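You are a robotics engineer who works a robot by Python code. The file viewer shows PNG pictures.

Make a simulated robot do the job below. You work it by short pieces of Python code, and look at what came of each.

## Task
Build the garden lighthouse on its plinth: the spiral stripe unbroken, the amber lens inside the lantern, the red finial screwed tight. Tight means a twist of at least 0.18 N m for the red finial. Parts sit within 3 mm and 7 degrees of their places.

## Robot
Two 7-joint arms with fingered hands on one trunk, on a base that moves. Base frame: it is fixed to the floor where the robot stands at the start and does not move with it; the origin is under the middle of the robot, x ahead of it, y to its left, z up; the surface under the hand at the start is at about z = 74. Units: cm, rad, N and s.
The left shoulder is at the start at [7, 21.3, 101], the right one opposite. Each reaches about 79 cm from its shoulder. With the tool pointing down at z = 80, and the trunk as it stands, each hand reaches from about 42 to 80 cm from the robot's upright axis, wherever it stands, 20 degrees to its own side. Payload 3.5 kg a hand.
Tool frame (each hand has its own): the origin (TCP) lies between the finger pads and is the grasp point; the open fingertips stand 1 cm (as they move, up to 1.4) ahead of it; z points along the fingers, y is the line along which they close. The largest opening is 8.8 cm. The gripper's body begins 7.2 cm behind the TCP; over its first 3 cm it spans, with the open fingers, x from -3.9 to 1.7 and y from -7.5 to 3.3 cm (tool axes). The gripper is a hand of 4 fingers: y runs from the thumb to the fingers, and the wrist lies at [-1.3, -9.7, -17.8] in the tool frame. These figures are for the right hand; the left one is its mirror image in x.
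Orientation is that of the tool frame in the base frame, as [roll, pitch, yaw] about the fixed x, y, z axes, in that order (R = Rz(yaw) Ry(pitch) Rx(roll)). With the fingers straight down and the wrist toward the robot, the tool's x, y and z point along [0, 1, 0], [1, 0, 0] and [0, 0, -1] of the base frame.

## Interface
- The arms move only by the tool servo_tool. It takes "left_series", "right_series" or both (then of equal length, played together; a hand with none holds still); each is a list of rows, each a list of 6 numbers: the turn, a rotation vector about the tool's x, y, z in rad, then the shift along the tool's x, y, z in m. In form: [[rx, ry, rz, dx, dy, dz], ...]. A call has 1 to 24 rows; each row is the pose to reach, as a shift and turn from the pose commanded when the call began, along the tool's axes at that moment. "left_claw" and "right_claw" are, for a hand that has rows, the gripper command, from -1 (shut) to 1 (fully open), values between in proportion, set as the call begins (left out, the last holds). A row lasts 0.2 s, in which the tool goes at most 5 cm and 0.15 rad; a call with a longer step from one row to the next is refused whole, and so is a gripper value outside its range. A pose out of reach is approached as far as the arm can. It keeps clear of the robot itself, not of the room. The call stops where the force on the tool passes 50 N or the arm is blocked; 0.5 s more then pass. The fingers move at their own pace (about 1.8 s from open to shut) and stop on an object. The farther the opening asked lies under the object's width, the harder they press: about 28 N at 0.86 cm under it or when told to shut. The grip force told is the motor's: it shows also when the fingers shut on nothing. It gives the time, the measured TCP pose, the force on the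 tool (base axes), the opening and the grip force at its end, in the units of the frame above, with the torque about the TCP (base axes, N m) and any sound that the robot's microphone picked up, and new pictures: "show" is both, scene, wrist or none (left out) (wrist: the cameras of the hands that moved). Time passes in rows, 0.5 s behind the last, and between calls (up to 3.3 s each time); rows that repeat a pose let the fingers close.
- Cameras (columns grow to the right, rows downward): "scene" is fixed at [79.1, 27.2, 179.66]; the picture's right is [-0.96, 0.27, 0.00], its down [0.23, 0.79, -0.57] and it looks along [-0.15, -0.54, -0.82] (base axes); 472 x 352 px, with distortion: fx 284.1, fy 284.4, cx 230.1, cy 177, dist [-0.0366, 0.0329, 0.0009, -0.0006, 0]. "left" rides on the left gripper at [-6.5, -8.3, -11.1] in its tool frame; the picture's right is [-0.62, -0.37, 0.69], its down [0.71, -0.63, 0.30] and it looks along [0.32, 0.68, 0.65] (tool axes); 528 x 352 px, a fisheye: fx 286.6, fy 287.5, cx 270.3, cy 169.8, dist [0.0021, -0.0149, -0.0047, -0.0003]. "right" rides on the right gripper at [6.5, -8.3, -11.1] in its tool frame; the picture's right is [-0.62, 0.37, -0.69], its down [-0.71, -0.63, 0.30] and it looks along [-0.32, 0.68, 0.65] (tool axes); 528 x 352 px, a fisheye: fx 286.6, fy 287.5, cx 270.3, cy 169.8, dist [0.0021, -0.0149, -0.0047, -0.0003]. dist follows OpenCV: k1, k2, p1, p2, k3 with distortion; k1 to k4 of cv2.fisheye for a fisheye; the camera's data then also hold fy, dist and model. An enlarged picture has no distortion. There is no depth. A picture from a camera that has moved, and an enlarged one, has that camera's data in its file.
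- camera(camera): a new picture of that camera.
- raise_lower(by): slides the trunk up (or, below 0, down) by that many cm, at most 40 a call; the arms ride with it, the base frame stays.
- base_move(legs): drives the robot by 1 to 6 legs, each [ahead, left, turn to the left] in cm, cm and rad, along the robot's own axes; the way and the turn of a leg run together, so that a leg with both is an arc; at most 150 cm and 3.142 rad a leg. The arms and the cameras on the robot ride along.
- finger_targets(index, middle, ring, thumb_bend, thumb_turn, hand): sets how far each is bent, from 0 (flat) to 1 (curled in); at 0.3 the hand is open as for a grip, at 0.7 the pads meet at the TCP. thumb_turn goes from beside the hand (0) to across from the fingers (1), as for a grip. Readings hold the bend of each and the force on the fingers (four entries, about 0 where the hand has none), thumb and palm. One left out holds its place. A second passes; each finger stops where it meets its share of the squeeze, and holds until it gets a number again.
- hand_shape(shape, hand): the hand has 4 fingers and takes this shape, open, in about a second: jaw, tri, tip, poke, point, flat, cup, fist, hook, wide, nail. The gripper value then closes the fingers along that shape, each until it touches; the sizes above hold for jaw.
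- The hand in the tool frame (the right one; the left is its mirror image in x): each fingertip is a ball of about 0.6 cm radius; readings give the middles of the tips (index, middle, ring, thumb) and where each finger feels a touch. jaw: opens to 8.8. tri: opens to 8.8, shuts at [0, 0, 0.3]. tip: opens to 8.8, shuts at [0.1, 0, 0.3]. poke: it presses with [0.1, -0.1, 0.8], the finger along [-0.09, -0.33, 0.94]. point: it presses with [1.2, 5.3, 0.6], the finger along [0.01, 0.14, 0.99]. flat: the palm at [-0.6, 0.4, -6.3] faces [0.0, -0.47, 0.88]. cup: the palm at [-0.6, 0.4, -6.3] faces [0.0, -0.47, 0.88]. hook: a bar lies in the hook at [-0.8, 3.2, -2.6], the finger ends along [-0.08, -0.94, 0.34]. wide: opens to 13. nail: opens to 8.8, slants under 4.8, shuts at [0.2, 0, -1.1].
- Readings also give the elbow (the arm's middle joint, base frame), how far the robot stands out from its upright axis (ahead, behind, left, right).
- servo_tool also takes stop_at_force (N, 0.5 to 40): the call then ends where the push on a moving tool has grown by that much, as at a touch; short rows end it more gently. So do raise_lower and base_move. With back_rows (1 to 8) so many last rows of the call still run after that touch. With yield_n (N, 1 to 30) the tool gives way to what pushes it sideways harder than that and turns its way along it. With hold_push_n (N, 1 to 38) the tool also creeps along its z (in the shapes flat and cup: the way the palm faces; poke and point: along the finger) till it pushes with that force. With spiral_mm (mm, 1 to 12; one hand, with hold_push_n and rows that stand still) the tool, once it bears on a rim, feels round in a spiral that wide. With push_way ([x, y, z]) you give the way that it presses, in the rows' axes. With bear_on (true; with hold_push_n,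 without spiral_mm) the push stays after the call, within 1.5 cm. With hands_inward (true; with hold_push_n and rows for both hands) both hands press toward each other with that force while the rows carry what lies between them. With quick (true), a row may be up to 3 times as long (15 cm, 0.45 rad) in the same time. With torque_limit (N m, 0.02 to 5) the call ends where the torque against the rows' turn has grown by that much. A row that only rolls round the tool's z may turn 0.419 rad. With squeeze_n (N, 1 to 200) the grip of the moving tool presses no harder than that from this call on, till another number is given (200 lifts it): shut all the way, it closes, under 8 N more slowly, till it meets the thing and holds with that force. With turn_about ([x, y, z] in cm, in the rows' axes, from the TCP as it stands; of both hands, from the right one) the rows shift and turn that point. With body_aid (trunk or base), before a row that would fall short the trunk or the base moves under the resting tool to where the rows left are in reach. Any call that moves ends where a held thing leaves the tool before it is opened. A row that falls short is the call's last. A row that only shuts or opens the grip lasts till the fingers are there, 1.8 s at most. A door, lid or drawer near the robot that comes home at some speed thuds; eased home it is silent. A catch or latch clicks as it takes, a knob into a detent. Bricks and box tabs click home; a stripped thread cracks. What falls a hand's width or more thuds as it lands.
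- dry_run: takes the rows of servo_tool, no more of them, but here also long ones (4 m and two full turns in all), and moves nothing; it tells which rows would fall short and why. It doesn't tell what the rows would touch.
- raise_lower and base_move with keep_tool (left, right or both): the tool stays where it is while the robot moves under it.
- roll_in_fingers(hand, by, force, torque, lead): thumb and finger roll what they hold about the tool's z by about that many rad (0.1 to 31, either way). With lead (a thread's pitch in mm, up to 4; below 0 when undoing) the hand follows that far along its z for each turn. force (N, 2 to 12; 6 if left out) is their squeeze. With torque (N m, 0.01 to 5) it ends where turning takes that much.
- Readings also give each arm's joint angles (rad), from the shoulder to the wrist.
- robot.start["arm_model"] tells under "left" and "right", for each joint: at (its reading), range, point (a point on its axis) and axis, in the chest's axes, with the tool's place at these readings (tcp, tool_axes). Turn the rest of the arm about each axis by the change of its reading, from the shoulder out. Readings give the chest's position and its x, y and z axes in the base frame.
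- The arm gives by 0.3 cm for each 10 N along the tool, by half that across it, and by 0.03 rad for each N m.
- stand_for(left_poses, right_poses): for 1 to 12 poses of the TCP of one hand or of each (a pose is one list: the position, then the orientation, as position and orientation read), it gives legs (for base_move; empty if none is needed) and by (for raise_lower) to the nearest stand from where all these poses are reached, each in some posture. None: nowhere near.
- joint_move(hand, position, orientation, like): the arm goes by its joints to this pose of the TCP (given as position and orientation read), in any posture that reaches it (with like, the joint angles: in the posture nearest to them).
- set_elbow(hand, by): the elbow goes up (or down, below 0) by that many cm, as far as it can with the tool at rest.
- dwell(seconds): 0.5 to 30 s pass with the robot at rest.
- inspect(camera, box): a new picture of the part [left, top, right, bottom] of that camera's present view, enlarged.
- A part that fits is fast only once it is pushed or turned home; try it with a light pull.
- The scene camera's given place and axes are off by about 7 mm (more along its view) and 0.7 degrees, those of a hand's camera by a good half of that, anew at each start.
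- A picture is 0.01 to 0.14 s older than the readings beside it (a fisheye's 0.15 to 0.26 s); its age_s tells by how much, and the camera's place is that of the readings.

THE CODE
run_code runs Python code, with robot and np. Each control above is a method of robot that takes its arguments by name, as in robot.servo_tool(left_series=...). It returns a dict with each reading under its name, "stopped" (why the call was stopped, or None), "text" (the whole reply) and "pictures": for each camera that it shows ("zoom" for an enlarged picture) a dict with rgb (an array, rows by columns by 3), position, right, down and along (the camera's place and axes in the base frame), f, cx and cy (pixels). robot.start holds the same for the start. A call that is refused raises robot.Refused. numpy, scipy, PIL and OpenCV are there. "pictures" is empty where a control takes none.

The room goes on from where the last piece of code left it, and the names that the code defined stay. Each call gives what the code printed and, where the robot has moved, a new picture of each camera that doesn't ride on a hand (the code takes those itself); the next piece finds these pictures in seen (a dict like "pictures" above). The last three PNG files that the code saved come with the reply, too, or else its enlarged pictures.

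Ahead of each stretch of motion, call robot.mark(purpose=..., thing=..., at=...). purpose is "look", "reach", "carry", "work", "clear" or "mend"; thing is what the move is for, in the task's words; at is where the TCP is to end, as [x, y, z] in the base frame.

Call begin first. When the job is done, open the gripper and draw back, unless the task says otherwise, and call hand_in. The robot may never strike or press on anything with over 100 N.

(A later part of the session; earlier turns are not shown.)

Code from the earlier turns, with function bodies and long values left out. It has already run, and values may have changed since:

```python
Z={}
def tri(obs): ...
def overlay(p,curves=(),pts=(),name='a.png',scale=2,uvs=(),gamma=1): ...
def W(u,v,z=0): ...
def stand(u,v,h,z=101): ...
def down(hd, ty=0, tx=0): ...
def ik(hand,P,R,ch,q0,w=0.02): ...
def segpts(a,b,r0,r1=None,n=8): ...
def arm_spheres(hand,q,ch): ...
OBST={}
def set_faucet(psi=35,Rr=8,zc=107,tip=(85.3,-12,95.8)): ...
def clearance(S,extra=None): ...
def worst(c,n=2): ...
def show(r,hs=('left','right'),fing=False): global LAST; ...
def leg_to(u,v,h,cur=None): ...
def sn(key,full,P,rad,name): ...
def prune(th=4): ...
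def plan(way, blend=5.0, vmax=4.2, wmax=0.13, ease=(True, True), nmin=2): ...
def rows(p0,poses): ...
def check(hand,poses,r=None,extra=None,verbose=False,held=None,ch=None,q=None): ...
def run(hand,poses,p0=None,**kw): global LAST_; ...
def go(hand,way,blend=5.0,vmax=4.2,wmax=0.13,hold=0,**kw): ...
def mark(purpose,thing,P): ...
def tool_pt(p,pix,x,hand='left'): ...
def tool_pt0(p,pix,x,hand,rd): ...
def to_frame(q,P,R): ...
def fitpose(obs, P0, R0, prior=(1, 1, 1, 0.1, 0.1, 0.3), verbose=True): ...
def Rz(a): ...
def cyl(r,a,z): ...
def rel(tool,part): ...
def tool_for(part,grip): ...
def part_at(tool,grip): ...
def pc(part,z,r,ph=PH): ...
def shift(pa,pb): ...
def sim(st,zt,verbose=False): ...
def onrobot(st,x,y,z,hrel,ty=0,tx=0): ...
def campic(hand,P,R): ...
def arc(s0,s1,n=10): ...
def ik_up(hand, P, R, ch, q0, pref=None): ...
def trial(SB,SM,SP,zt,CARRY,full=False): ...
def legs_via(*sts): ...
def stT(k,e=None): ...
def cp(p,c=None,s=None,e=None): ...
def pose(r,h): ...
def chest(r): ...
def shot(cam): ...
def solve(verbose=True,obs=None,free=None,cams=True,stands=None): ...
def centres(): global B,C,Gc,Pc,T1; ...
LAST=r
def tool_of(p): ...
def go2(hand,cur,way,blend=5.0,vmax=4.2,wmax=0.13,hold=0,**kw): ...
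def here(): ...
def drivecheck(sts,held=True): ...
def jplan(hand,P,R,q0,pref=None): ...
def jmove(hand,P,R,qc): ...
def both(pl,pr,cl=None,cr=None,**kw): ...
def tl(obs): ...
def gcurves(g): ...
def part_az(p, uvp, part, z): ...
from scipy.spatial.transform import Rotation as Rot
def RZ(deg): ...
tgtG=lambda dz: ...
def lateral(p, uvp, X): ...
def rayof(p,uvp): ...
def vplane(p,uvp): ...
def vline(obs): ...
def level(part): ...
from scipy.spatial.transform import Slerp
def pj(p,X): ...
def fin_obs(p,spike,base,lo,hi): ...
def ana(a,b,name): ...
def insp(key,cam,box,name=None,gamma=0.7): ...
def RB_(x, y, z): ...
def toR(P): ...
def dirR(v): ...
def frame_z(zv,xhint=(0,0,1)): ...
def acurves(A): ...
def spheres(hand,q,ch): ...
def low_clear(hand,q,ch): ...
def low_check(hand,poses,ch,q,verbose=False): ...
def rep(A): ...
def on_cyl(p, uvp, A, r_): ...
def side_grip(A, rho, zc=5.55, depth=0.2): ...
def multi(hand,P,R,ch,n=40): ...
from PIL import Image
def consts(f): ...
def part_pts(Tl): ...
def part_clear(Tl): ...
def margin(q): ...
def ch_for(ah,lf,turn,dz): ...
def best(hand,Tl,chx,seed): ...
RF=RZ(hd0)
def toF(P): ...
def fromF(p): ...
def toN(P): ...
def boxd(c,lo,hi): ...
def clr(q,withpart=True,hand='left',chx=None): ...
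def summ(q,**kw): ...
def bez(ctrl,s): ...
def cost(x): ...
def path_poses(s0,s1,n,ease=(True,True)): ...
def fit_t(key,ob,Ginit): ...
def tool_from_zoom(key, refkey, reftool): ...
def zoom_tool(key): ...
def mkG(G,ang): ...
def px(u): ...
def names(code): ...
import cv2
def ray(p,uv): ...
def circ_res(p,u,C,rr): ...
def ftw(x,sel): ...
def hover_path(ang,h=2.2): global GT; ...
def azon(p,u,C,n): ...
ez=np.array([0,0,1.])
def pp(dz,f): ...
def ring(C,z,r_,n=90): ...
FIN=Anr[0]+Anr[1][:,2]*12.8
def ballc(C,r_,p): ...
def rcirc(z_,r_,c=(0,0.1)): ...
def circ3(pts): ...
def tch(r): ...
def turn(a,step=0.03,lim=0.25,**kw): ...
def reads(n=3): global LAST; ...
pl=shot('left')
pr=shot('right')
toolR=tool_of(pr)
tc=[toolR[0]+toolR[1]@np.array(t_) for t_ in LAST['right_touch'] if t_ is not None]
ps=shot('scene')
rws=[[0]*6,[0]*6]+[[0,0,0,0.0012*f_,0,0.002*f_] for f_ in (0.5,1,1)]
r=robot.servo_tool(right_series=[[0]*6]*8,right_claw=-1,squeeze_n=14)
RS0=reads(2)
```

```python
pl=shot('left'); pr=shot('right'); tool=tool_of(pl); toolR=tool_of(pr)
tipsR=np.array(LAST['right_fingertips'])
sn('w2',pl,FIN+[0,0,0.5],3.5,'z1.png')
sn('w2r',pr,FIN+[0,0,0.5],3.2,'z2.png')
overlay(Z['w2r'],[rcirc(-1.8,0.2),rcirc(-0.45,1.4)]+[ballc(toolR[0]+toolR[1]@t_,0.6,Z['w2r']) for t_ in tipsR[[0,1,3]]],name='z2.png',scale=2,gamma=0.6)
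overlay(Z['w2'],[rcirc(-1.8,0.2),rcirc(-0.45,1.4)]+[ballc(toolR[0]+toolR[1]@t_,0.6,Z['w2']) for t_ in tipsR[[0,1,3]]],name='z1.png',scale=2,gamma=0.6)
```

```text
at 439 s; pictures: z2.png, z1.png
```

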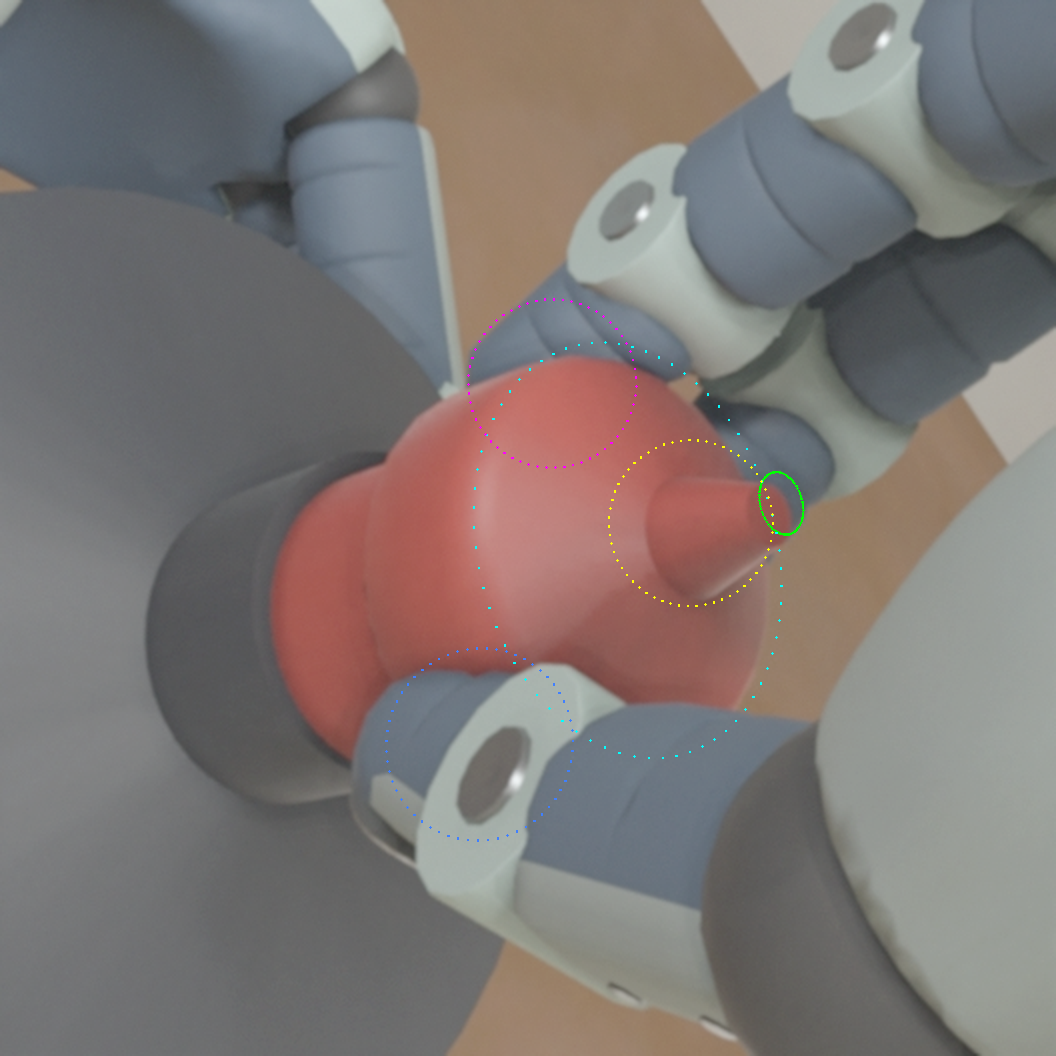

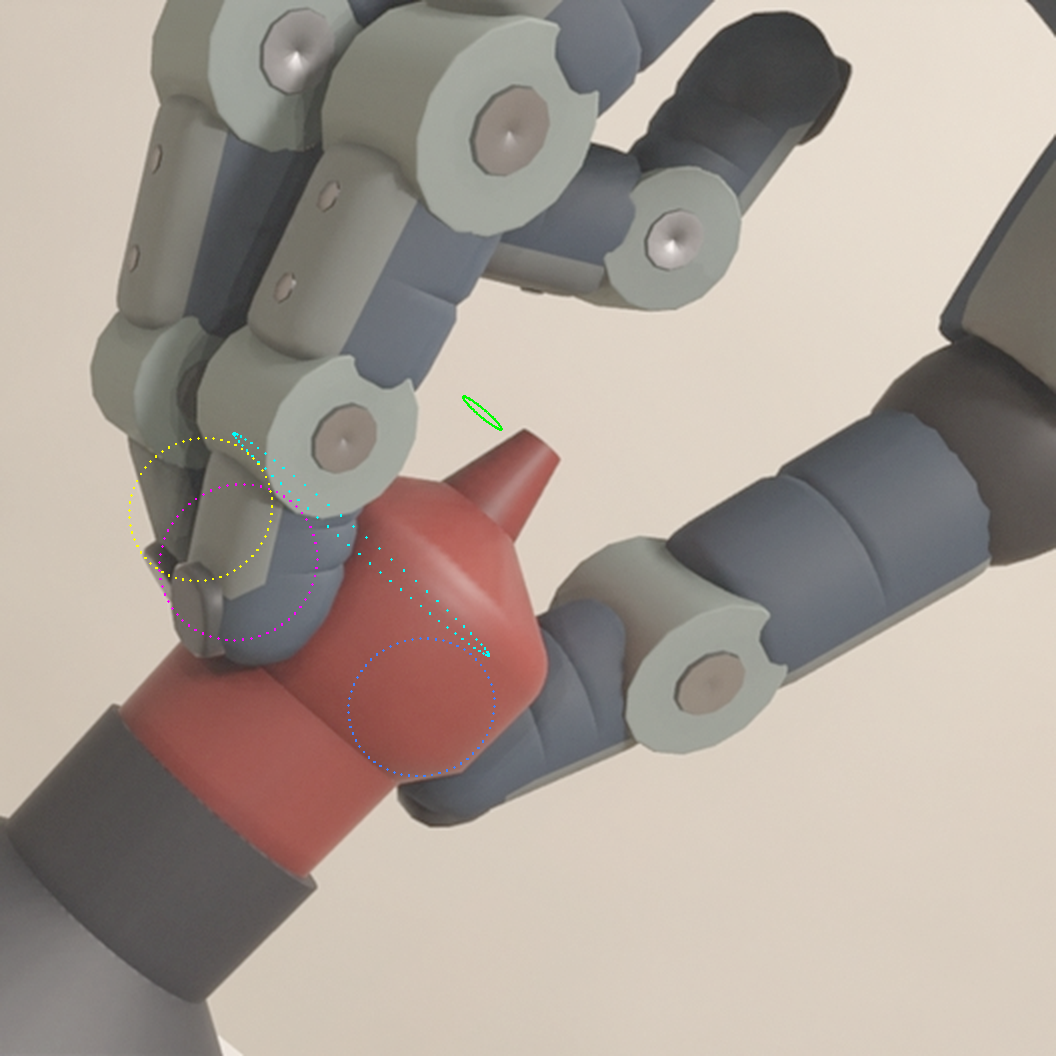

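```python
mark('work','red finial (screw tight)',pose(LAST,'right')[0])
def step(a,n=2,lim=0.3,dx=0.0):
    global LAST
    rws=[[0,0,a*(i+1)/n,dx/100*(i+1)/n,0,0] for i in range(n)]
    r=robot.servo_tool(right_series=rws,torque_limit=lim); LAST=r
    ex={k:v for k,v in r.items() if 'sound' in k or 'heard' in k or 'micro' in k}
    print('t',r['clock'],r['stopped'],ex,'MzR',r['right_moment'][2],'MzL',r['left_moment'][2],'F',r['right_contact_force'],'ff',[r['right_finger forces'][i] for i in (0,1,4)],'w',r['right_gripper_width'],r.get('right_touch'),tch(r))
    return r
r=step(0.06)
r=step(0.06)
```

```text
t 440.0 None {} MzR 0.0 MzL 0.02 F [1.4, -0.6, 3.3] ff [7.3, 5.4, 10.3] w 1.65 [[0.84, 1.16, 0.32], [-0.57, 0.95, 0.41], None, [0.01, -1.42, 0.02]] (array([ 0.31, -0.09]), 1.36, array([  67.,  130., -103.]))
t 441.0 None {} MzR 0.03 MzL 0.04 F [1.6, 0.1, 4.8] ff [7.3, 7.3, 12.4] w 1.43 [[0.76, 1.06, 0.3], [-0.57, 1.15, 0.37], None, [-0.03, -1.32, 0.14]] (array([ 0.02, -0.02]), 1.31, array([ 55., 117., -92.]))
at 441 s; pictures: scene
```

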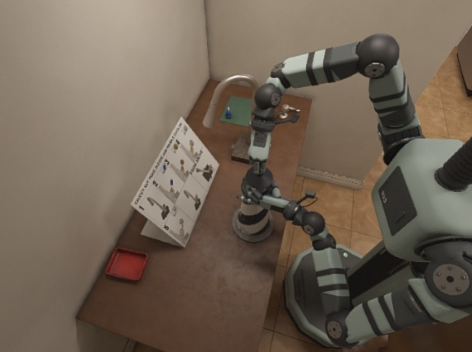

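```python
from scipy import ndimage as ndi
def avgshot(cam,full,P,rad,n=12,key='tmp'):
    ims=[]
    for i in range(n):
        sn(key,full,P,rad,'tmp.png'); ims.append(Z[key]['rgb'].astype(float))
    return np.mean(ims,0),np.std(ims,0).mean()
pl=shot('left'); pr=shot('right')
FINc=pose(LAST,'right')[0]+[0,0,-1.0]
imA,sd_=avgshot('left',pl,FINc,2.3,key='x1'); print(sd_,imA.shape,Z['x1']['f'])
def hp(im,name,s1=0.8,s2=7,g=22):
    L=np.log(im[...,0]+5)
    H_=ndi.gaussian_filter(L,s1)-ndi.gaussian_filter(L,s2)
    Image.fromarray(np.clip(128+H_*g*128,0,255).astype('uint8')).resize((1056,int(1056*im.shape[0]/im.shape[1])),Image.BICUBIC).save(name)
Image.fromarray(imA.astype('uint8')).resize((1056,1056),Image.LANCZOS).save('z1.png')
hp(imA,'z2.png')
imB,sd_=avgshot('right',pr,FINc+[0,0,1],2.0,key='x1r'); hp(imB,'z3.png')
Image.open('z1.png').save('z1.png'); Image.open('z2.png').save('z2.png'); Image.open('z3.png').save('z3.png')
```

```text
5.233145973439995 (528, 528, 3) 1534.3
at 441 s; pictures: z1.png, z2.png, z3.png
```

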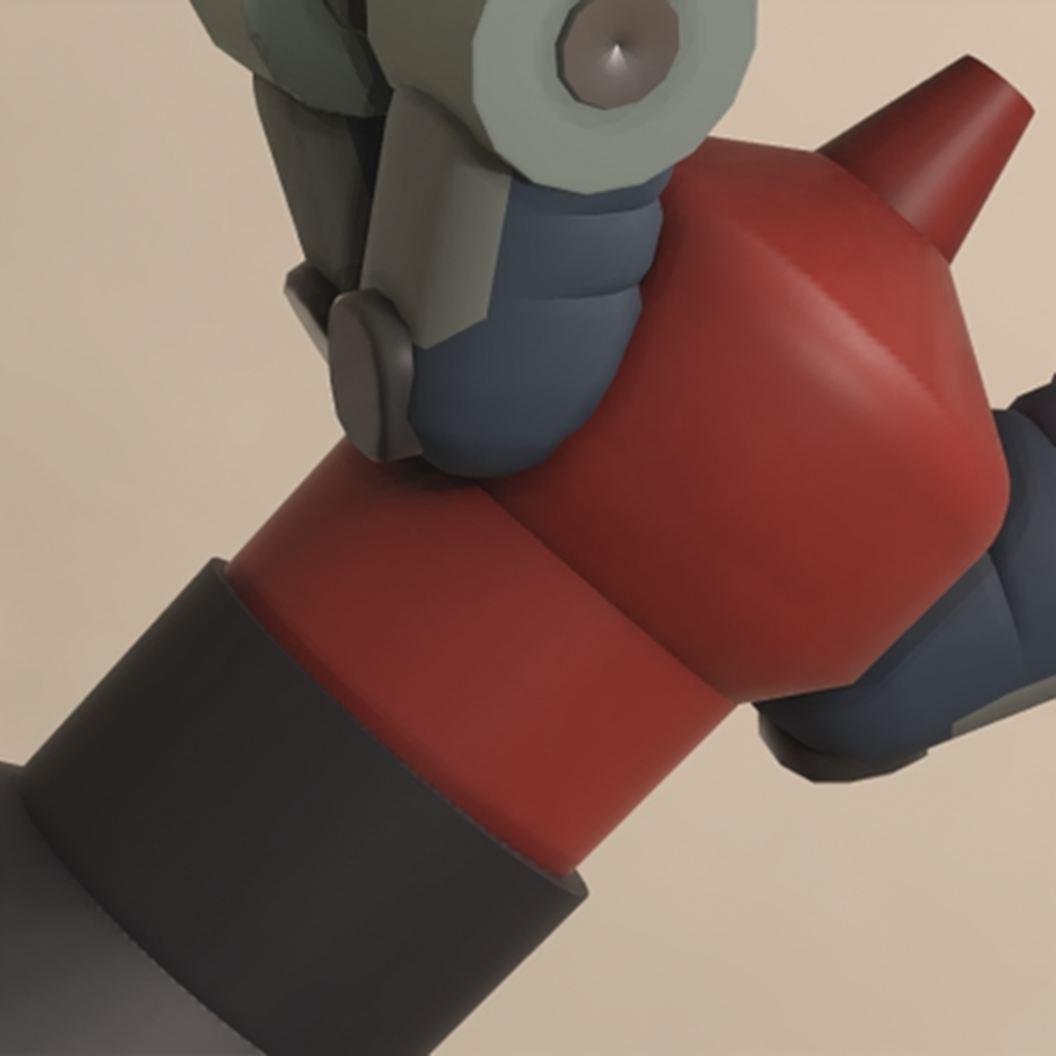

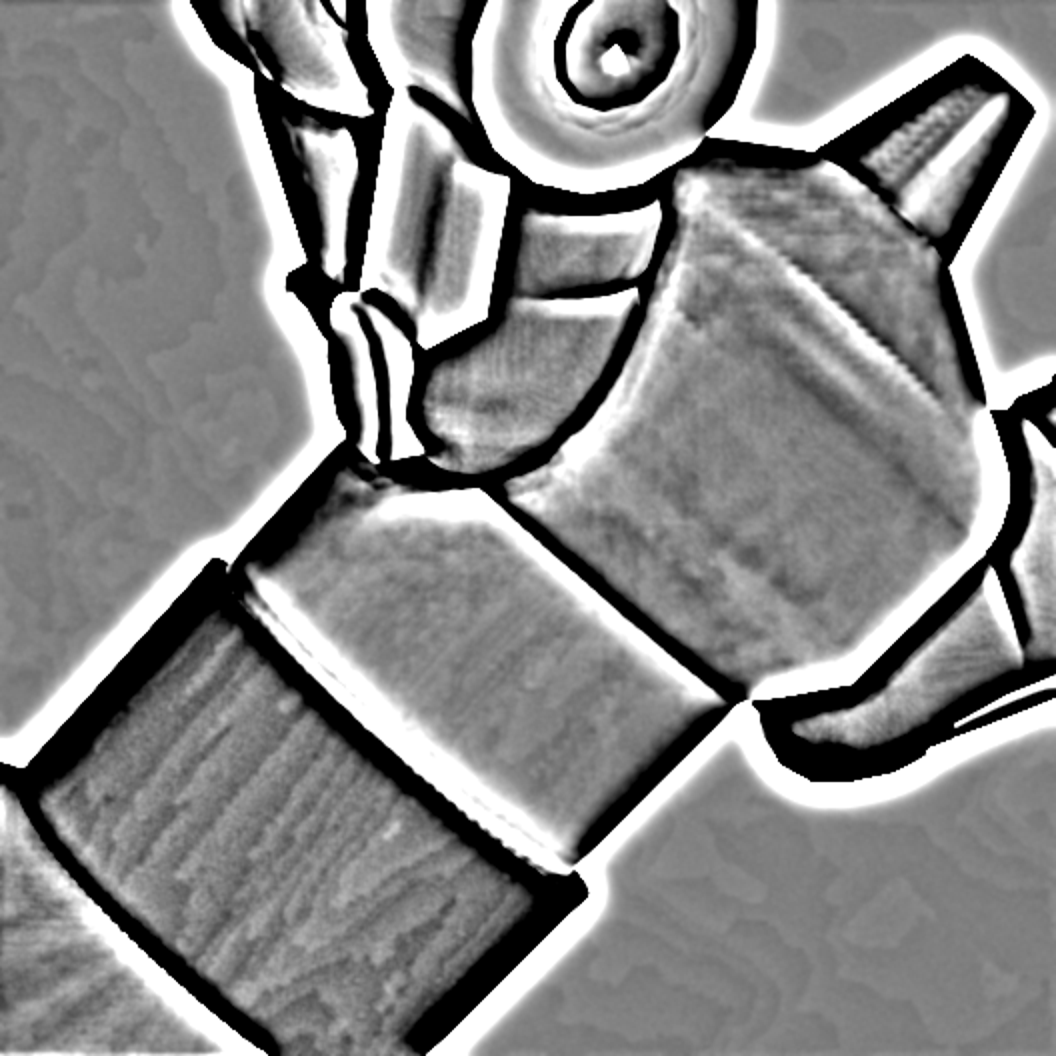

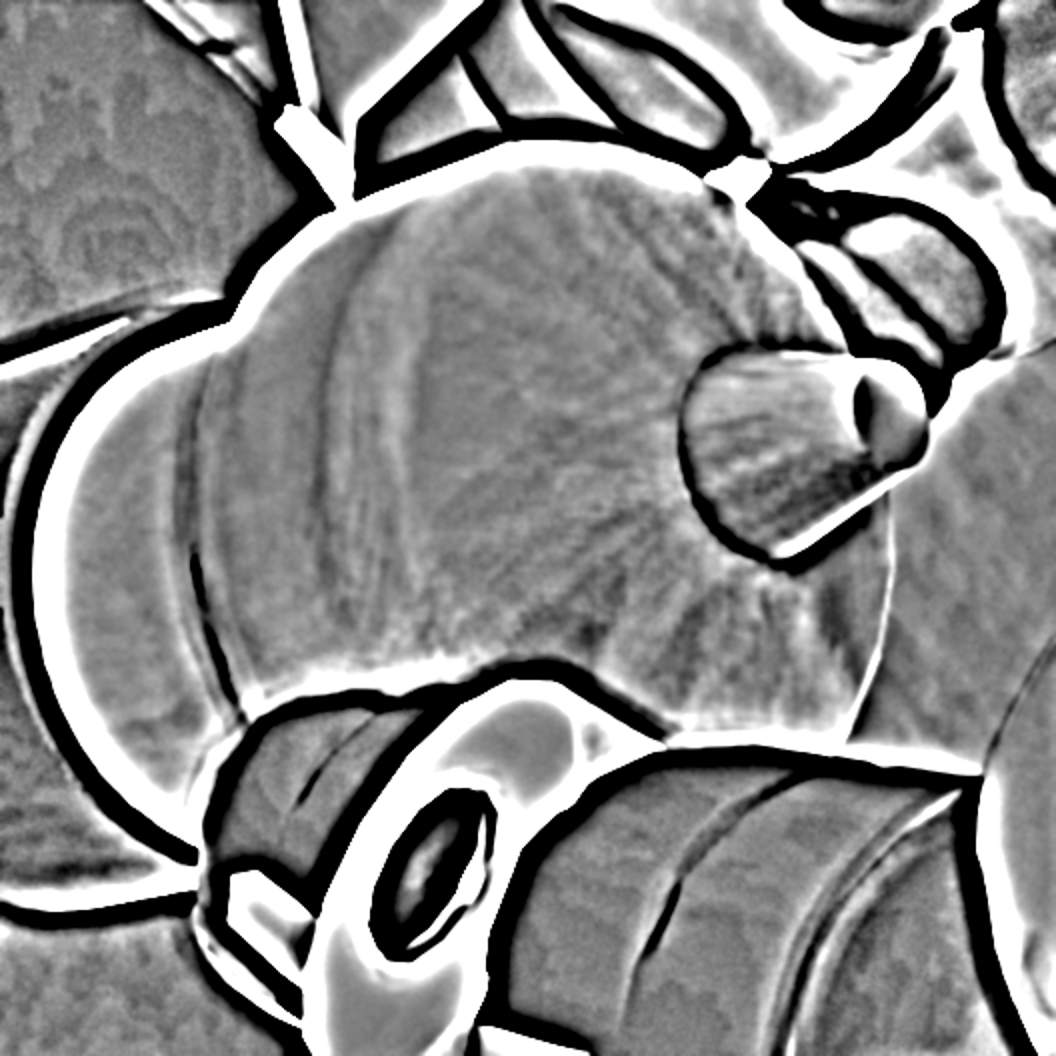

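```python
for i in range(3):
    r=step(0.09,n=2,lim=0.22)
    t_=tch(r)
    if r['stopped'] or not isinstance(t_,tuple) or abs(t_[0][0]-0.1)>0.35 or max(x[2] for x in r['right_touch'] if x)>0.55 or r['right_moment'][2]>0.19: break
show(r,('left','right'),False)
```

```text
t 441.9 None {} MzR 0.02 MzL -0.02 F [0.1, 0.1, 2.8] ff [8.8, 5.7, 11.8] w 1.44 [[0.71, 1.12, 0.3], [-0.88, 0.96, 0.31], None, [-0.17, -1.38, 0.26]] (array([ 0.02, -0.04]), 1.35, array([ 59., 132., -98.]))
t 442.6 None {} MzR 0.03 MzL -0.05 F [1.1, -0.4, 2.5] ff [9.4, 5.2, 13.8] w 1.11 [[0.78, 1.23, 0.42], [-0.73, 0.94, 0.38], None, [-0.27, -1.35, 0.26]] (array([ 0.24, -0.06]), 1.39, array([  67.,  134., -112.]))
t 443.5 None {} MzR -0.01 MzL 0.0 F [2.7, -1.5, 2.8] ff [10.1, 6.3, 13.0] w 1.14 [[0.77, 1.16, 0.42], [-0.71, 0.81, 0.51], None, [-0.45, -1.3, 0.12]] (array([ 0.3 , -0.14]), 1.38, array([  70.,  137., -123.]))
t 443.5 stopped: None base [ 9.39 15.9 ] 14.6 chest z 119.4 {}
  left uv [ 57.65  15.31 105.25] hd 33.2 z [ 0.55 -0.84  0.  ] F [-3.1, 1.1, 0.9] M [-0.04, 0.02, 0.0] w 4.27 grip 9.1 q [0.653, 0.309, 1.758, 2.04, -0.733, 0.684, -1.239] elb [26.91 48.53 96.72]
  right uv [ 58.74  15.67 112.55] hd 77.7 z [ 0.  0. -1.] F [2.7, -1.5, 2.8] M [0.04, -0.02, -0.01] w 1.14 grip 13.6 q [2.719, -0.106, -0.314, 1.854, -0.979, -0.443, -0.674] elb [ 35.3    2.79 145.34]
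at 443 s; pictures: scene
```

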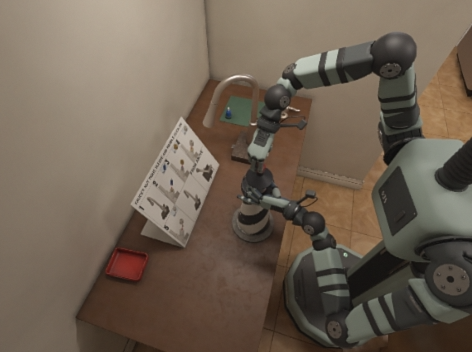

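```python
def rectify(p,cen_uv,tip_uv,S=200.0,dist=None,half=(2.4,3.6)):
    # virtual camera that looks at the finial's base, with the projected axis upright
    d0=ray(p,px(cen_uv)); d1=ray(p,px(tip_uv))
    up=d1-d0*(d1@d0); up/=np.linalg.norm(up); rt=np.cross(d0,up)
    xs=np.arange(-half[0]*S,half[0]*S)/S; ys=np.arange(half[1]*S,-2.6*S,-1)/S
    Xg,Yg=np.meshgrid(xs,ys)
    D=d0[None,None]*dist+Xg[...,None]*rt+Yg[...,None]*up
    a=D@p['along']; u=(D@p['right'])/a*p['f']+p['cx']; v=(D@p['down'])/a*p['f']+p['cy']
    return cv2.remap(p['rgb'].astype(np.float32),u.astype(np.float32),v.astype(np.float32),cv2.INTER_CUBIC),xs,ys
def matte(im):
    g_=im[...,1]
    bg=np.percentile(g_[:200],80)
    return g_/bg
def edges(M,xs,ys,y0,y1,thr=0.62):
    out=[]
    for j in np.where((ys>=y0)&(ys<=y1))[0]:
        row=M[j]; c0=len(xs)//2
        il=c0
        while il>0 and row[il]<thr: il-=1
        ir=c0
        while ir<len(xs)-1 and row[ir]<thr: ir+=1
        xl=np.interp(thr,[row[il+1],row[il]],[xs[il+1],xs[il]]); xr=np.interp(thr,[row[ir-1],row[ir]],[xs[ir-1],xs[ir]])
        out.append((ys[j],xl,xr))
    return np.array(out)
def measure(key,cen,tip,name=None):
    p=Z[key]; dist=15.0
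    for it in range(3):
        im,xs,ys=rectify(p,cen,tip,dist=dist); M=matte(im)
        E=edges(M,xs,ys,-1.6,-0.8); wk=np.median(E[:,2]-E[:,1]); dist*=2.38/wk
    E=edges(M,xs,ys,-2.0,3.3); w=(E[:,2]-E[:,1])/2; y=E[:,0]
    def cross(lo,hi,val,side):
        m=(y>lo)&(y<hi); c_=np.polyfit(y[(y>-1.6)&(y<0.3)],((E[:,1]+E[:,2])/2)[(y>-1.6)&(y<0.3)],1)
        ww=(E[:,side]-np.polyval(c_,y))*(1 if side==2 else -1)
        s_=ww[m]-val; i=np.where(s_[:-1]*s_[1:]<=0)[0]
        return np.nan if len(i)==0 else float(np.mean([np.interp(0,sorted([s_[k],s_[k+1]]),[y[m][k],y[m][k+1]] if s_[k]<s_[k+1] else [y[m][k+1],y[m][k]]) for k in i]))
    rb=np.median(w[(y>-0.3)&(y<0.3)])
    ledge=np.mean([cross(-0.8,-0.2,(1.19+rb)/2,s_) for s_ in (1,2)])
    cone=np.mean([cross(0.3,1.1,rb+dr,s_) for s_ in (1,2) for dr in (0.08,0.13,0.18)])
    sh=np.mean([cross(1.8,2.6,rr,s_) for s_ in (1,2) for rr in (0.7,0.9,1.1)])
    spk_=np.mean([cross(2.4,3.2,rr,s_) for s_ in (1,2) for rr in (0.28,0.33)])
    print(key,'dist %.2f rb %.3f'%(dist,rb),'cone-ledge %.4f'%(cone-ledge),'shoulder-ledge %.4f'%(sh-ledge),'spike-ledge %.3f'%(spk_-ledge),'shoulder-cone %.4f'%(sh-cone))
    if name: Image.fromarray(np.clip(im,0,255).astype('uint8')).save(name)
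    return im
measure('n2',(155,848),(312,678)); measure('o2',(149,841),(309,669))
measure('q2',(274,708),(454,507),'z1.png'); _=measure('u2',(260,716),(440,514),'z2.png')
```

```text
n2 dist 14.76 rb 1.087 cone-ledge 1.2484 shoulder-ledge 2.7200 spike-ledge nan shoulder-cone 1.4716
o2 dist 14.79 rb 1.089 cone-ledge 1.2457 shoulder-ledge 2.7192 spike-ledge nan shoulder-cone 1.4736
q2 dist 15.30 rb 1.086 cone-ledge 1.2507 shoulder-ledge 2.7206 spike-ledge nan shoulder-cone 1.4699
u2 dist 15.23 rb 1.087 cone-ledge 1.2466 shoulder-ledge 2.7205 spike-ledge nan shoulder-cone 1.4739
at 443 s; pictures: z1.png, z2.png
```

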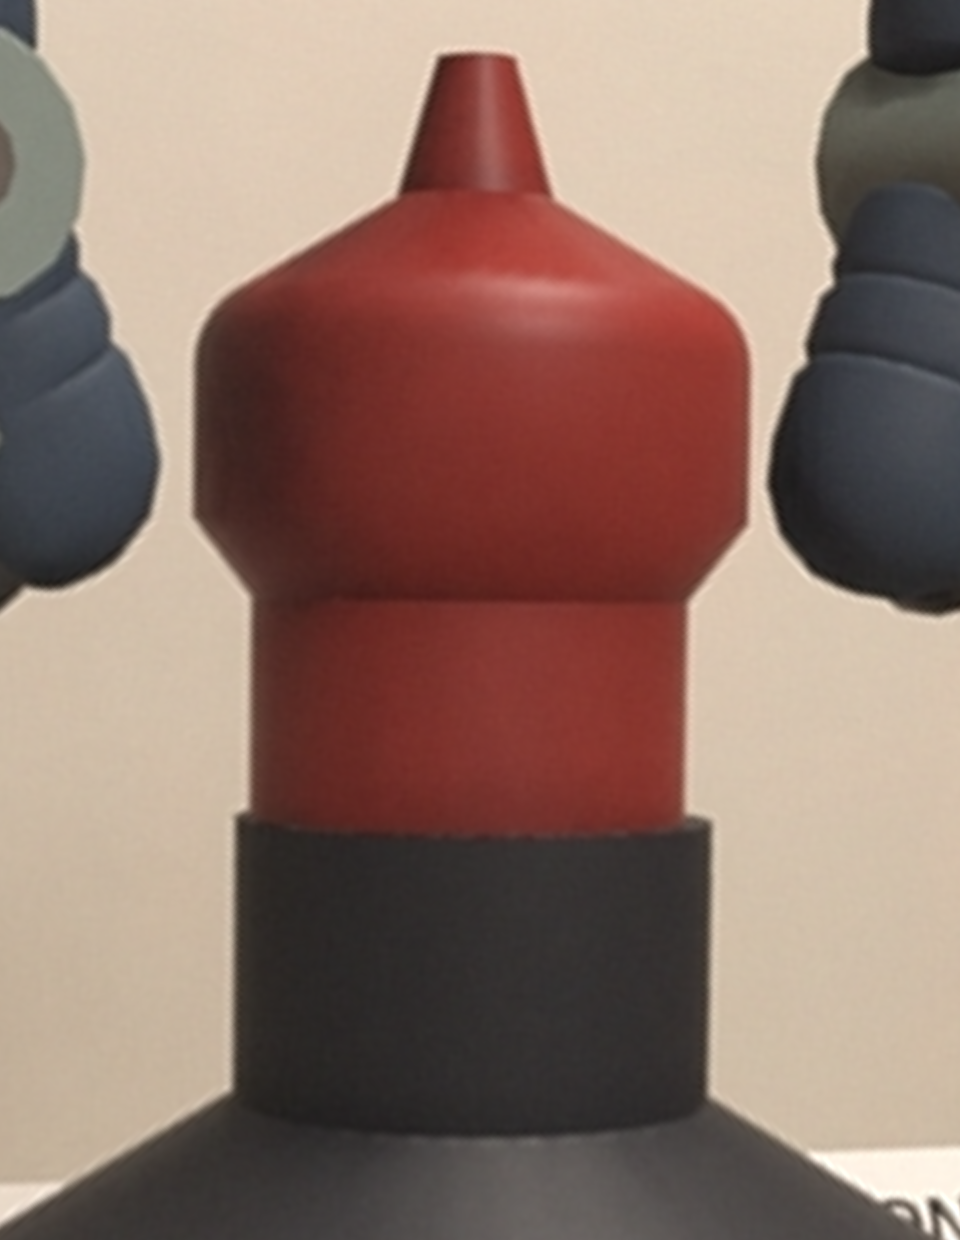

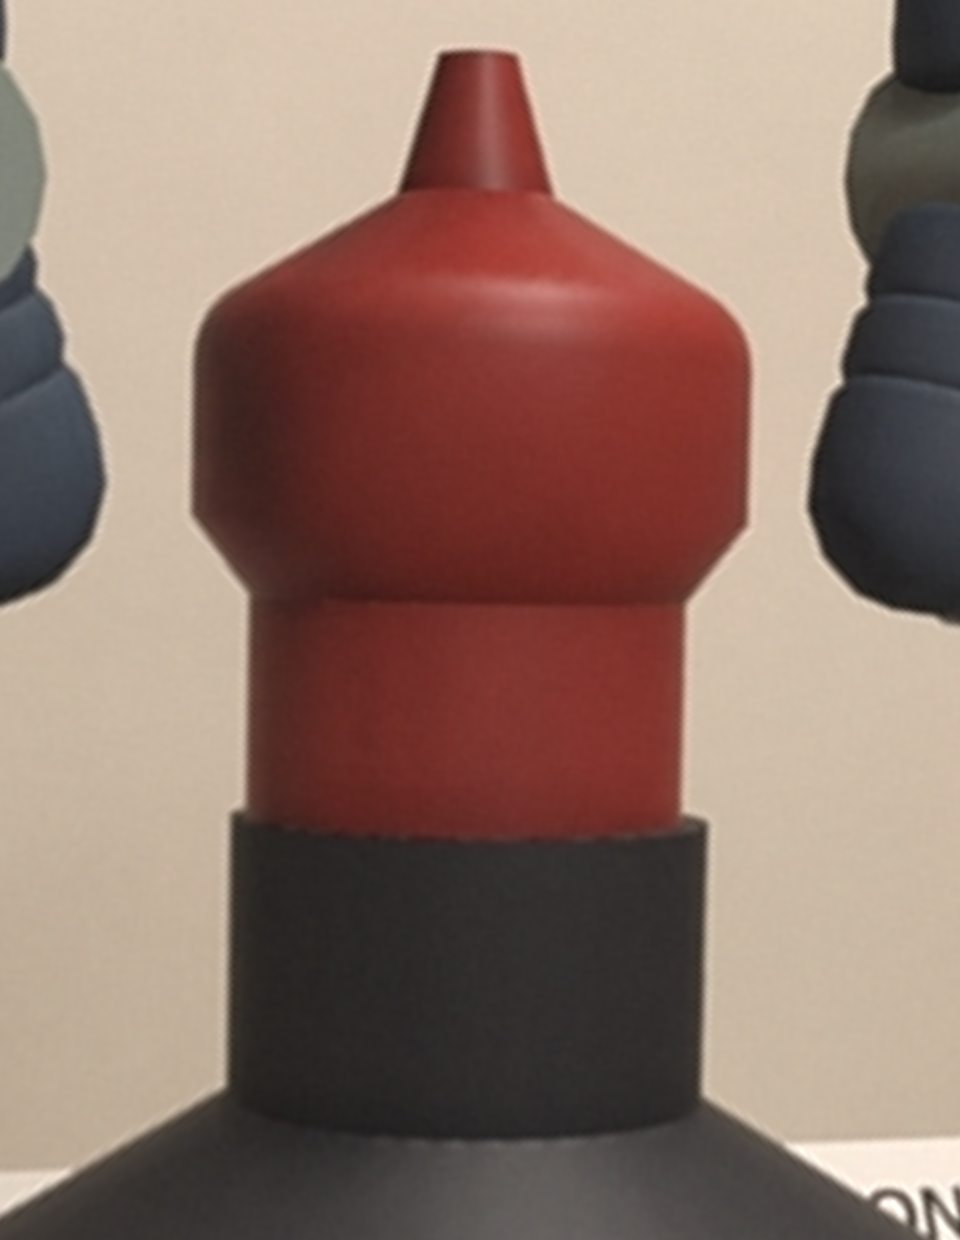

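```python
O=np.asarray(OBST if not isinstance(OBST,dict) else np.vstack([np.asarray(v)[:,:3] for v in OBST.values()]),dtype=object) if False else None
print(type(OBST),len(OBST))
if isinstance(OBST,dict):
    for k,v in OBST.items():
        try:
            v=np.asarray(v,float); print(k,v.shape,toF(v[:,:3]).min(0).round(1),toF(v[:,:3]).max(0).round(1))
        except Exception as e: print(k,type(v),len(v),type(v[0]))
else:
    print(type(OBST[0]),str(OBST[0])[:200])
ps=shot('scene'); pl=shot('left')
sn('fa_s',ps,fromF((55,-33,95)),24,'z1.png'); sn('fa_l',pl,fromF((55,-33,97)),20,'z2.png')
```

```text
<class 'dict'> 4
faucet <class 'list'> 39 <class 'tuple'>
board <class 'list'> 216 <class 'tuple'>
cart <class 'list'> 3 <class 'tuple'>
tower <class 'list'> 128 <class 'tuple'>
at 443 s; pictures: z1.png, z2.png
```

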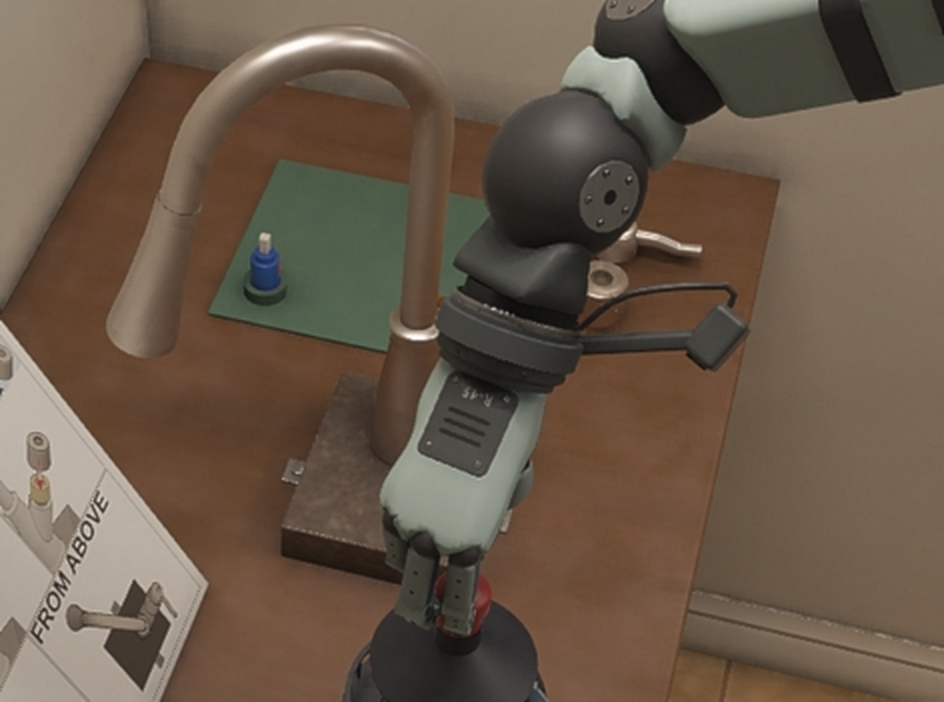

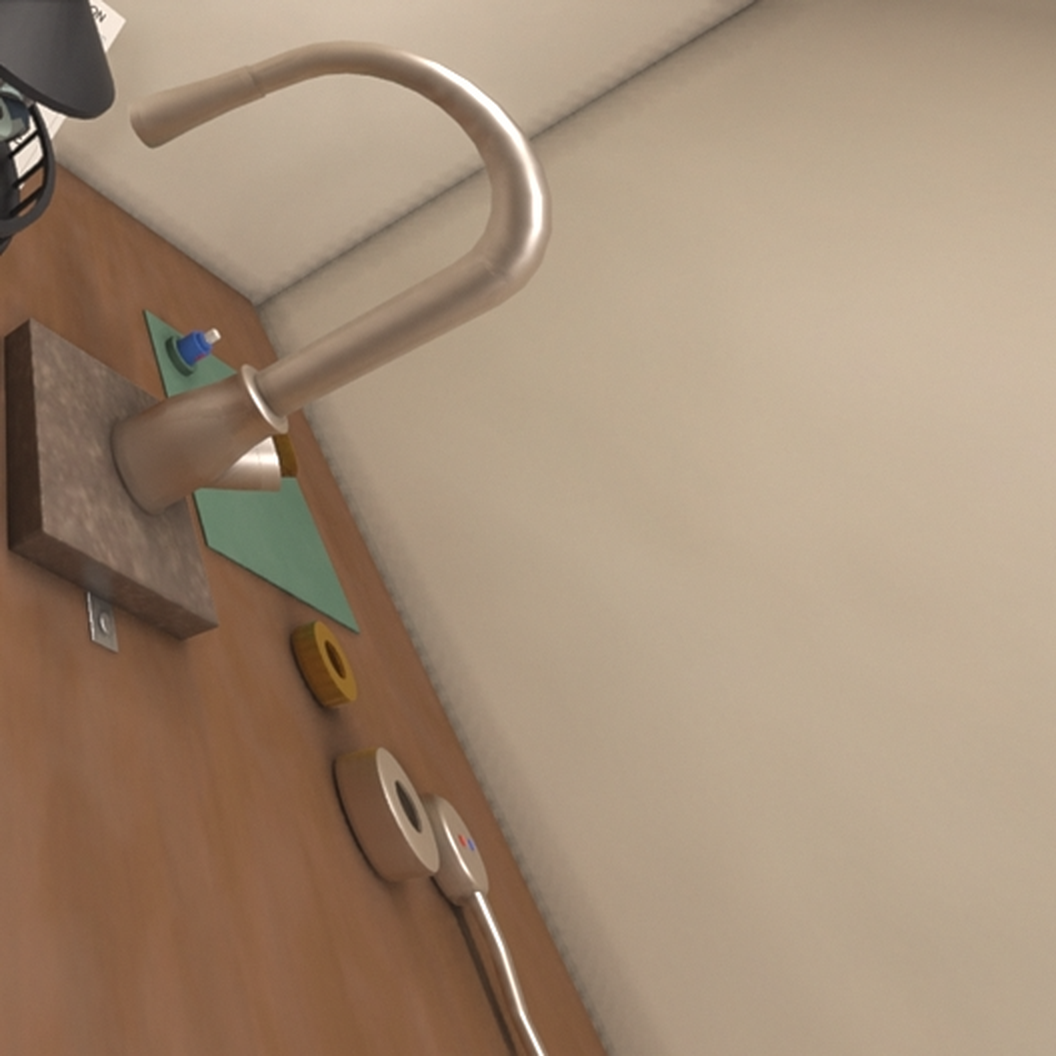

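```python
FA=np.array([np.r_[toF(c),r_] for c,r_ in OBST['faucet']])
print(FA[::4].round(1).tolist(), FA[:,2].max())
print(toF(tri([(cp(Z['fa_s']),(413,325),2),(cp(Z['fa_l']),(264,398),2)])[0]).round(1),toF(tri([(cp(Z['fa_s']),(180,203),2),(cp(Z['fa_l']),(257,81),2)])[0]).round(1))
chN=chest(LAST); qR=np.array(LAST['right_joint angles']); qL=np.array(LAST['left_joint angles'])
spL=arm_spheres('left',qL,chN)
CL=np.array([c for v in spL.values() for c,r_ in v]); RLr=np.array([r_ for v in spL.values() for c,r_ in v])
FINs=np.array([57.95,-18.55,112.5])
def side(alpha,pitch=0,roll=0):
    a=np.radians(alpha); z_=RF@np.array([np.cos(a),np.sin(a),0]); y_=np.cross(z_,ez); R_=np.c_[ez,y_,z_]
    return R_@Rot.from_rotvec([0,-np.radians(pitch),0]).as_matrix()
def clrR(q):
    sp=arm_spheres('right',q,chN); L=[(c,r_,k) for k,v in sp.items() for c,r_ in v]
    C=np.array([l[0] for l in L]); rr=np.array([l[1] for l in L]); nm=np.array([l[2] for l in L]); F=toF(C); N=toN(C)
    d1=(np.linalg.norm(F[:,None]-FA[None,:,:3],axis=2)-FA[None,:,3]).min(1)-rr
    d2=(np.linalg.norm(C[:,None]-CL[None],axis=2)-RLr[None]).min(1)-rr
    d3=np.where(nm=='upper',99,boxd(N,(-12,-15,chN[0][2]-22),(14,15,chN[0][2]+15))-rr)
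    return {k:(round(float(v.min()),1),str(nm[v.argmin()])) for k,v in (('faucet',d1),('left',d2),('trunk',d3))}
print(side(100,15)[:,2].round(2))
for pit in (0,15):
  for al in (120,105,90,75):
    Rr=side(al,pit); Tt_=(FINs-Rr[:,2]*0.3,Rr); sols=[]
    for seed in ([0.9,0.6,-1.2,2.1,0.6,0.3,0.5],[0.9,0.6,1.2,2.1,-0.6,0.3,-0.5],[2.2,0.6,0.5,2.0,0.3,0.8,-1.0],[1.5,1.0,1.3,2.1,0.5,0.5,0.0]):
        q,e,m=best('right',Tt_,chN,np.array(seed))
        if e<0.1 and not any(np.abs(q-s_[0]).max()<0.3 for s_ in sols): sols.append((q,m))
    for q,m in sols: print(pit,al,q.round(2),m,clrR(q))
```

```text
[[59.6, -38.9, 78.0, 2.5], [59.6, -38.9, 88.4, 2.1], [59.6, -38.9, 95.6, 1.3], [59.6, -38.9, 104.7, 1.3], [60.4, -38.4, 110.9, 1.3], [65.6, -34.7, 115.2, 1.3], [71.5, -30.6, 112.5, 1.3], [73.2, -29.4, 107.0, 1.4], [75.3, -28.3, 99.5, 2.1], [59.4, -42.5, 83.8, 2.1]] 115.23948365501386
[ 60.  -39.3  90.6] [ 73.7 -29.5 106.3]
[ 0.37  0.89 -0.26]
0 120 [ 1.43  1.25  1.44  1.91 -0.16 -0.54 -0.15] 0.61 {'faucet': (13.4, 'fore'), 'left': (3.5, 'fing'), 'trunk': (26.2, 'fore')}
0 120 [ 1.9   1.15  0.78  1.89 -0.49 -0.51 -0.02] 0.62 {'faucet': (13.2, 'fore'), 'left': (3.5, 'fing'), 'trunk': (26.3, 'fore')}
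0 105 [ 2.27  0.96  0.15  2.1  -0.88 -0.08 -0.02] 0.41 {'faucet': (16.5, 'fore'), 'left': (4.2, 'fing'), 'trunk': (24.0, 'cam')}
0 90 [ 2.25  1.02  0.18  2.31 -0.88  0.28 -0.21] 0.2 {'faucet': (20.8, 'fore'), 'left': (4.9, 'fing'), 'trunk': (18.8, 'fore')}
0 75 [ 0.26 -0.18 -2.57  2.46  1.42  0.67 -0.7 ] 0.0 {'faucet': (26.3, 'fore'), 'left': (4.1, 'wrist'), 'trunk': (1.4, 'fore')}
0 75 [ 1.74  1.18  0.76  2.47 -0.87  0.65 -0.58] 0.05 {'faucet': (22.5, 'fore'), 'left': (4.1, 'wrist'), 'trunk': (13.8, 'fore')}
15 120 [ 1.25  1.25  1.92  1.94  0.35 -0.46 -0.36] 0.57 {'faucet': (14.4, 'fore'), 'left': (3.9, 'fing'), 'trunk': (26.1, 'fore')}
15 120 [ 2.37  0.94  0.27  1.93 -0.57 -0.44 -0.02] 0.59 {'faucet': (13.9, 'fore'), 'left': (3.9, 'fing'), 'trunk': (25.0, 'fore')}
15 105 [ 1.16  1.35  1.97  2.17  0.26 -0.09 -0.26] 0.35 {'faucet': (18.1, 'fore'), 'left': (4.6, 'fing'), 'trunk': (23.1, 'cam')}
15 105 [ 2.37  1.21  0.49  2.17 -0.2  -0.1  -0.14] 0.35 {'faucet': (18.1, 'fore'), 'left': (4.6, 'fing'), 'trunk': (23.1, 'cam')}
15 90 [ 1.13  1.39  1.97  2.36  0.22  0.32 -0.18] 0.15 {'faucet': (21.8, 'fore'), 'left': (5.2, 'fing'), 'trunk': (18.7, 'fore')}
15 90 [ 2.37  1.27  0.53  2.36 -0.13  0.32 -0.13] 0.15 {'faucet': (22.0, 'fore'), 'left': (5.2, 'fing'), 'trunk': (18.7, 'fore')}
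15 75 [ 1.45  1.33  1.6   2.51  0.18  0.79 -0.07] 0.0 {'faucet': (24.0, 'fore'), 'left': (5.0, 'fing'), 'trunk': (13.8, 'fore')}
15 75 [ 2.26  1.21  0.63  2.51 -0.14  0.79 -0.07] 0.0 {'faucet': (24.6, 'fore'), 'left': (5.0, 'fing'), 'trunk': (13.8, 'fore')}
at 443 s; pictures: none, as the robot has not moved
```

```python
pR=pose(LAST,'right')
Rs=side(120,0); Pgs=FINs-Rs[:,2]*0.3
sl=Slerp([0,1],Rot.from_matrix([pR[1],Rs]))
def sw(f_,back):
    R_=sl(f_).as_matrix(); return (FINs-R_[:,2]*back,R_)
PR=[(pR[0]+[0,0,0.8],pR[1]),(pR[0]+[0,0,2.2],sl(0.02).as_matrix())]+[sw(f_,b_) for f_,b_ in zip([0.07,0.14,0.22,0.3,0.38,0.46,0.54,0.62,0.70,0.78,0.855,0.92,0.97,1.0],[3.8,4.8]+[5.2]*12)]
PR=[pR,pR]+PR
print(robot.dry_run(right_series=rows(pR,PR))['text'][:300])
more=[(Pgs,Rs)]+[(FINs-side(a_)[:,2]*0.3,side(a_)) for a_ in (112,104,96,90)]
print(robot.dry_run(right_series=rows(pR,PR[2:]+more))['text'][:300])
q=qR
for P_,R_ in PR[2::2]+[PR[-1]]+more:
    q,e=ik('right',P_,R_,chN,q); print(toF(P_).round(1),q.round(2),round(e,2),clrR(q))
rw=np.array(rows(pR,PR)); print(max(Rot.from_matrix(PR[i][1].T@PR[i+1][1]).magnitude() for i in range(len(PR)-1)))
```

```text
every row is in reach
right fingertips at the last pose, as now bent (base frame): [[58.8, -23.5, 113.1], [58.6, -23.7, 111.4], [57.0, -29.4, 110.1], [56.4, -23.7, 111.8]]
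every row is in reach
right fingertips at the last pose, as now bent (base frame): [[58.9, -19.2, 113.1], [58.7, -19.3, 111.4], [54.5, -23.4, 110.1], [56.8, -18.2, 111.8]]
[ 49.2   0.1 113.4] [ 2.72 -0.1  -0.31  1.83 -0.98 -0.47 -0.65] 0.0 {'faucet': (28.2, 'fore'), 'left': (5.4, 'fing'), 'trunk': (8.3, 'fore')}
[ 49.6  -0.3 116.3] [ 2.72  0.01 -0.28  1.72 -1.02 -0.58 -0.5 ] 0.0 {'faucet': (27.3, 'fore'), 'left': (8.5, 'fing'), 'trunk': (9.6, 'fore')}
[ 50.6  -1.2 117.4] [ 2.64  0.21 -0.22  1.6  -1.07 -0.67 -0.29] 0.0 {'faucet': (22.3, 'fore'), 'left': (10.0, 'fing'), 'trunk': (12.8, 'fore')}
[ 51.4  -2.1 116.8] [ 2.54  0.38 -0.14  1.54 -1.1  -0.7  -0.12] 0.0 {'faucet': (16.5, 'fore'), 'left': (9.7, 'fing'), 'trunk': (16.1, 'fore')}
[ 51.9  -2.9 115.9] [ 2.43  0.53 -0.06  1.51 -1.12 -0.69  0.03] 0.0 {'faucet': (11.5, 'fore'), 'left': (9.1, 'fing'), 'trunk': (19.1, 'fore')}
[ 52.2  -3.7 114.8] [ 2.33  0.66  0.    1.53 -1.15 -0.65  0.16] 0.0 {'faucet': (8.1, 'fore'), 'left': (8.3, 'fing'), 'trunk': (21.7, 'fore')}
[ 52.1  -4.2 113.6] [ 2.23  0.76  0.06  1.58 -1.18 -0.57  0.26] 0.0 {'faucet': (7.2, 'fore'), 'left': (7.4, 'fing'), 'trunk': (23.6, 'fore')}
[ 51.9  -4.5 112.7] [ 2.16  0.82  0.09  1.64 -1.19 -0.49  0.31] 0.0 {'faucet': (7.8, 'fore'), 'left': (6.7, 'fing'), 'trunk': (24.6, 'fore')}
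[ 51.8  -4.6 112.5] [ 2.14  0.84  0.1   1.66 -1.2  -0.47  0.33] 0.0 {'faucet': (8.1, 'fore'), 'left': (6.4, 'fing'), 'trunk': (24.8, 'fore')}
[ 49.4  -0.3 112.5] [ 2.17  0.76  0.09  1.82 -1.15 -0.34  0.22] 0.0 {'faucet': (11.9, 'fore'), 'left': (3.5, 'fing'), 'trunk': (23.8, 'fore')}
[ 49.4  -0.3 112.5] [ 2.24  0.78  0.03  1.97 -1.11 -0.18  0.11] 0.0 {'faucet': (14.1, 'fore'), 'left': (3.8, 'fing'), 'trunk': (23.8, 'fore')}
[ 49.3  -0.3 112.5] [ 2.29  0.8  -0.01  2.1  -1.09 -0.01  0.02] 0.0 {'faucet': (16.5, 'fore'), 'left': (4.2, 'fing'), 'trunk': (23.6, 'fore')}
[ 49.3  -0.3 112.5] [ 2.3   0.81 -0.02  2.22 -1.09  0.17 -0.09] 0.0 {'faucet': (18.9, 'fore'), 'left': (4.7, 'fing'), 'trunk': (21.0, 'fore')}
[ 49.2  -0.4 112.5] [ 2.29  0.83  0.    2.3  -1.11  0.31 -0.18] 0.0 {'faucet': (20.7, 'fore'), 'left': (4.9, 'fing'), 'trunk': (18.8, 'fore')}
0.13894827014057762
at 443 s; pictures: scene
```

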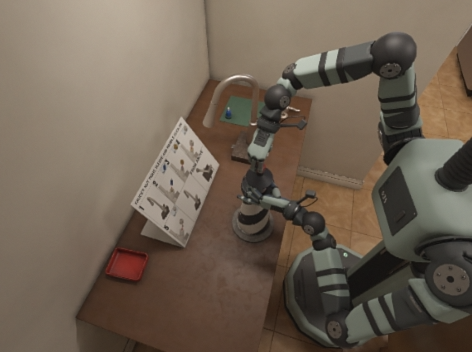

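```python
Rs=side(114,0); Pgs=FINs-Rs[:,2]*0.3
sl=Slerp([0,1],Rot.from_matrix([pR[1],Rs]))
PR=[(pR[0]+[0,0,0.8],pR[1]),(pR[0]+[0,0,2.2],sl(0.02).as_matrix())]+[sw(f_,b_) for f_,b_ in zip([0.07,0.14,0.22,0.3,0.38,0.46,0.54,0.62,0.70,0.78,0.855,0.92,0.97,1.0],[3.8,4.8]+[5.0]*12)]
PR=[pR,pR,pR]+PR
mark('mend','red finial (change to a side pinch, since the top grip slipped)',Pgs)
r=robot.servo_tool(right_series=rows(pR,PR),right_claw=0.15)
show(r,('left','right'),True)
if not r['stopped']:
    r=robot.hand_shape(shape='tip',hand='right')
    show(r,('right',),True)
```

```text
t 449.5 stopped: None base [ 9.39 15.9 ] 14.6 chest z 119.5 {}
  left uv [ 57.72  15.27 105.22] hd 33.2 z [ 0.55 -0.84  0.  ] F [-1.7, 1.9, 0.6] M [0.01, -0.02, -0.02] w 4.27 grip 10.1 q [0.651, 0.309, 1.756, 2.039, -0.733, 0.681, -1.239] elb [26.92 48.76 96.83]
   tips [[-0.69, 3.79, 0.39], [1.06, 3.94, 0.36], [2.7, 8.25, -1.98], [0.37, -1.76, 0.38]] bend [0.4, 0.4, 0.0, 0.67, 1.0] ff [5.9, 3.5, 0.0, 0.0, 10.2, 0.0] {'left_touch': [[-0.68, 3.8, 0.39], [1.05, 3.78, 0.45], None, [0.32, -1.71, 0.36]]}
  right uv [ 60.88  10.73 112.23] hd 23.6 z [-0.4   0.92 -0.  ] F [0.1, 0.5, -0.8] M [-0.02, -0.03, -0.01] w 5.17 grip 0.0 q [2.239, 0.82, -0.04, 1.817, -1.197, -0.33, 0.222] elb [ 44.19 -19.79 129.6 ]
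   tips [[0.71, 3.15, 0.32], [-0.64, 3.05, 0.26], [-2.13, -0.58, -4.7], [-0.02, -3.35, 0.27]] bend [0.47, 0.47, 0.95, 0.46, 1.0] ff [0.0, 0.0, 0.0, 0.1, 0.1, 0.0] {}
t 450.4 stopped: None base [ 9.39 15.9 ] 14.6 chest z 119.5 {}
  right uv [ 60.88  10.73 112.24] hd 23.6 z [-0.4   0.92 -0.  ] F [0.4, -0.2, -0.7] M [-0.01, 0.02, 0.01] w 8.0 grip 0.1 q [2.239, 0.82, -0.04, 1.819, -1.197, -0.33, 0.222] elb [ 44.19 -19.79 129.6 ]
   tips [[0.19, 4.72, 0.31], [-0.74, -0.29, -3.74], [-2.13, -0.58, -4.7], [-0.03, -5.04, 0.1]] bend [0.32, 0.91, 0.95, 0.34, 0.97] ff [0.0, 0.0, 0.0, 0.1, 0.0, 0.0] {}
at 451 s; pictures: scene
```

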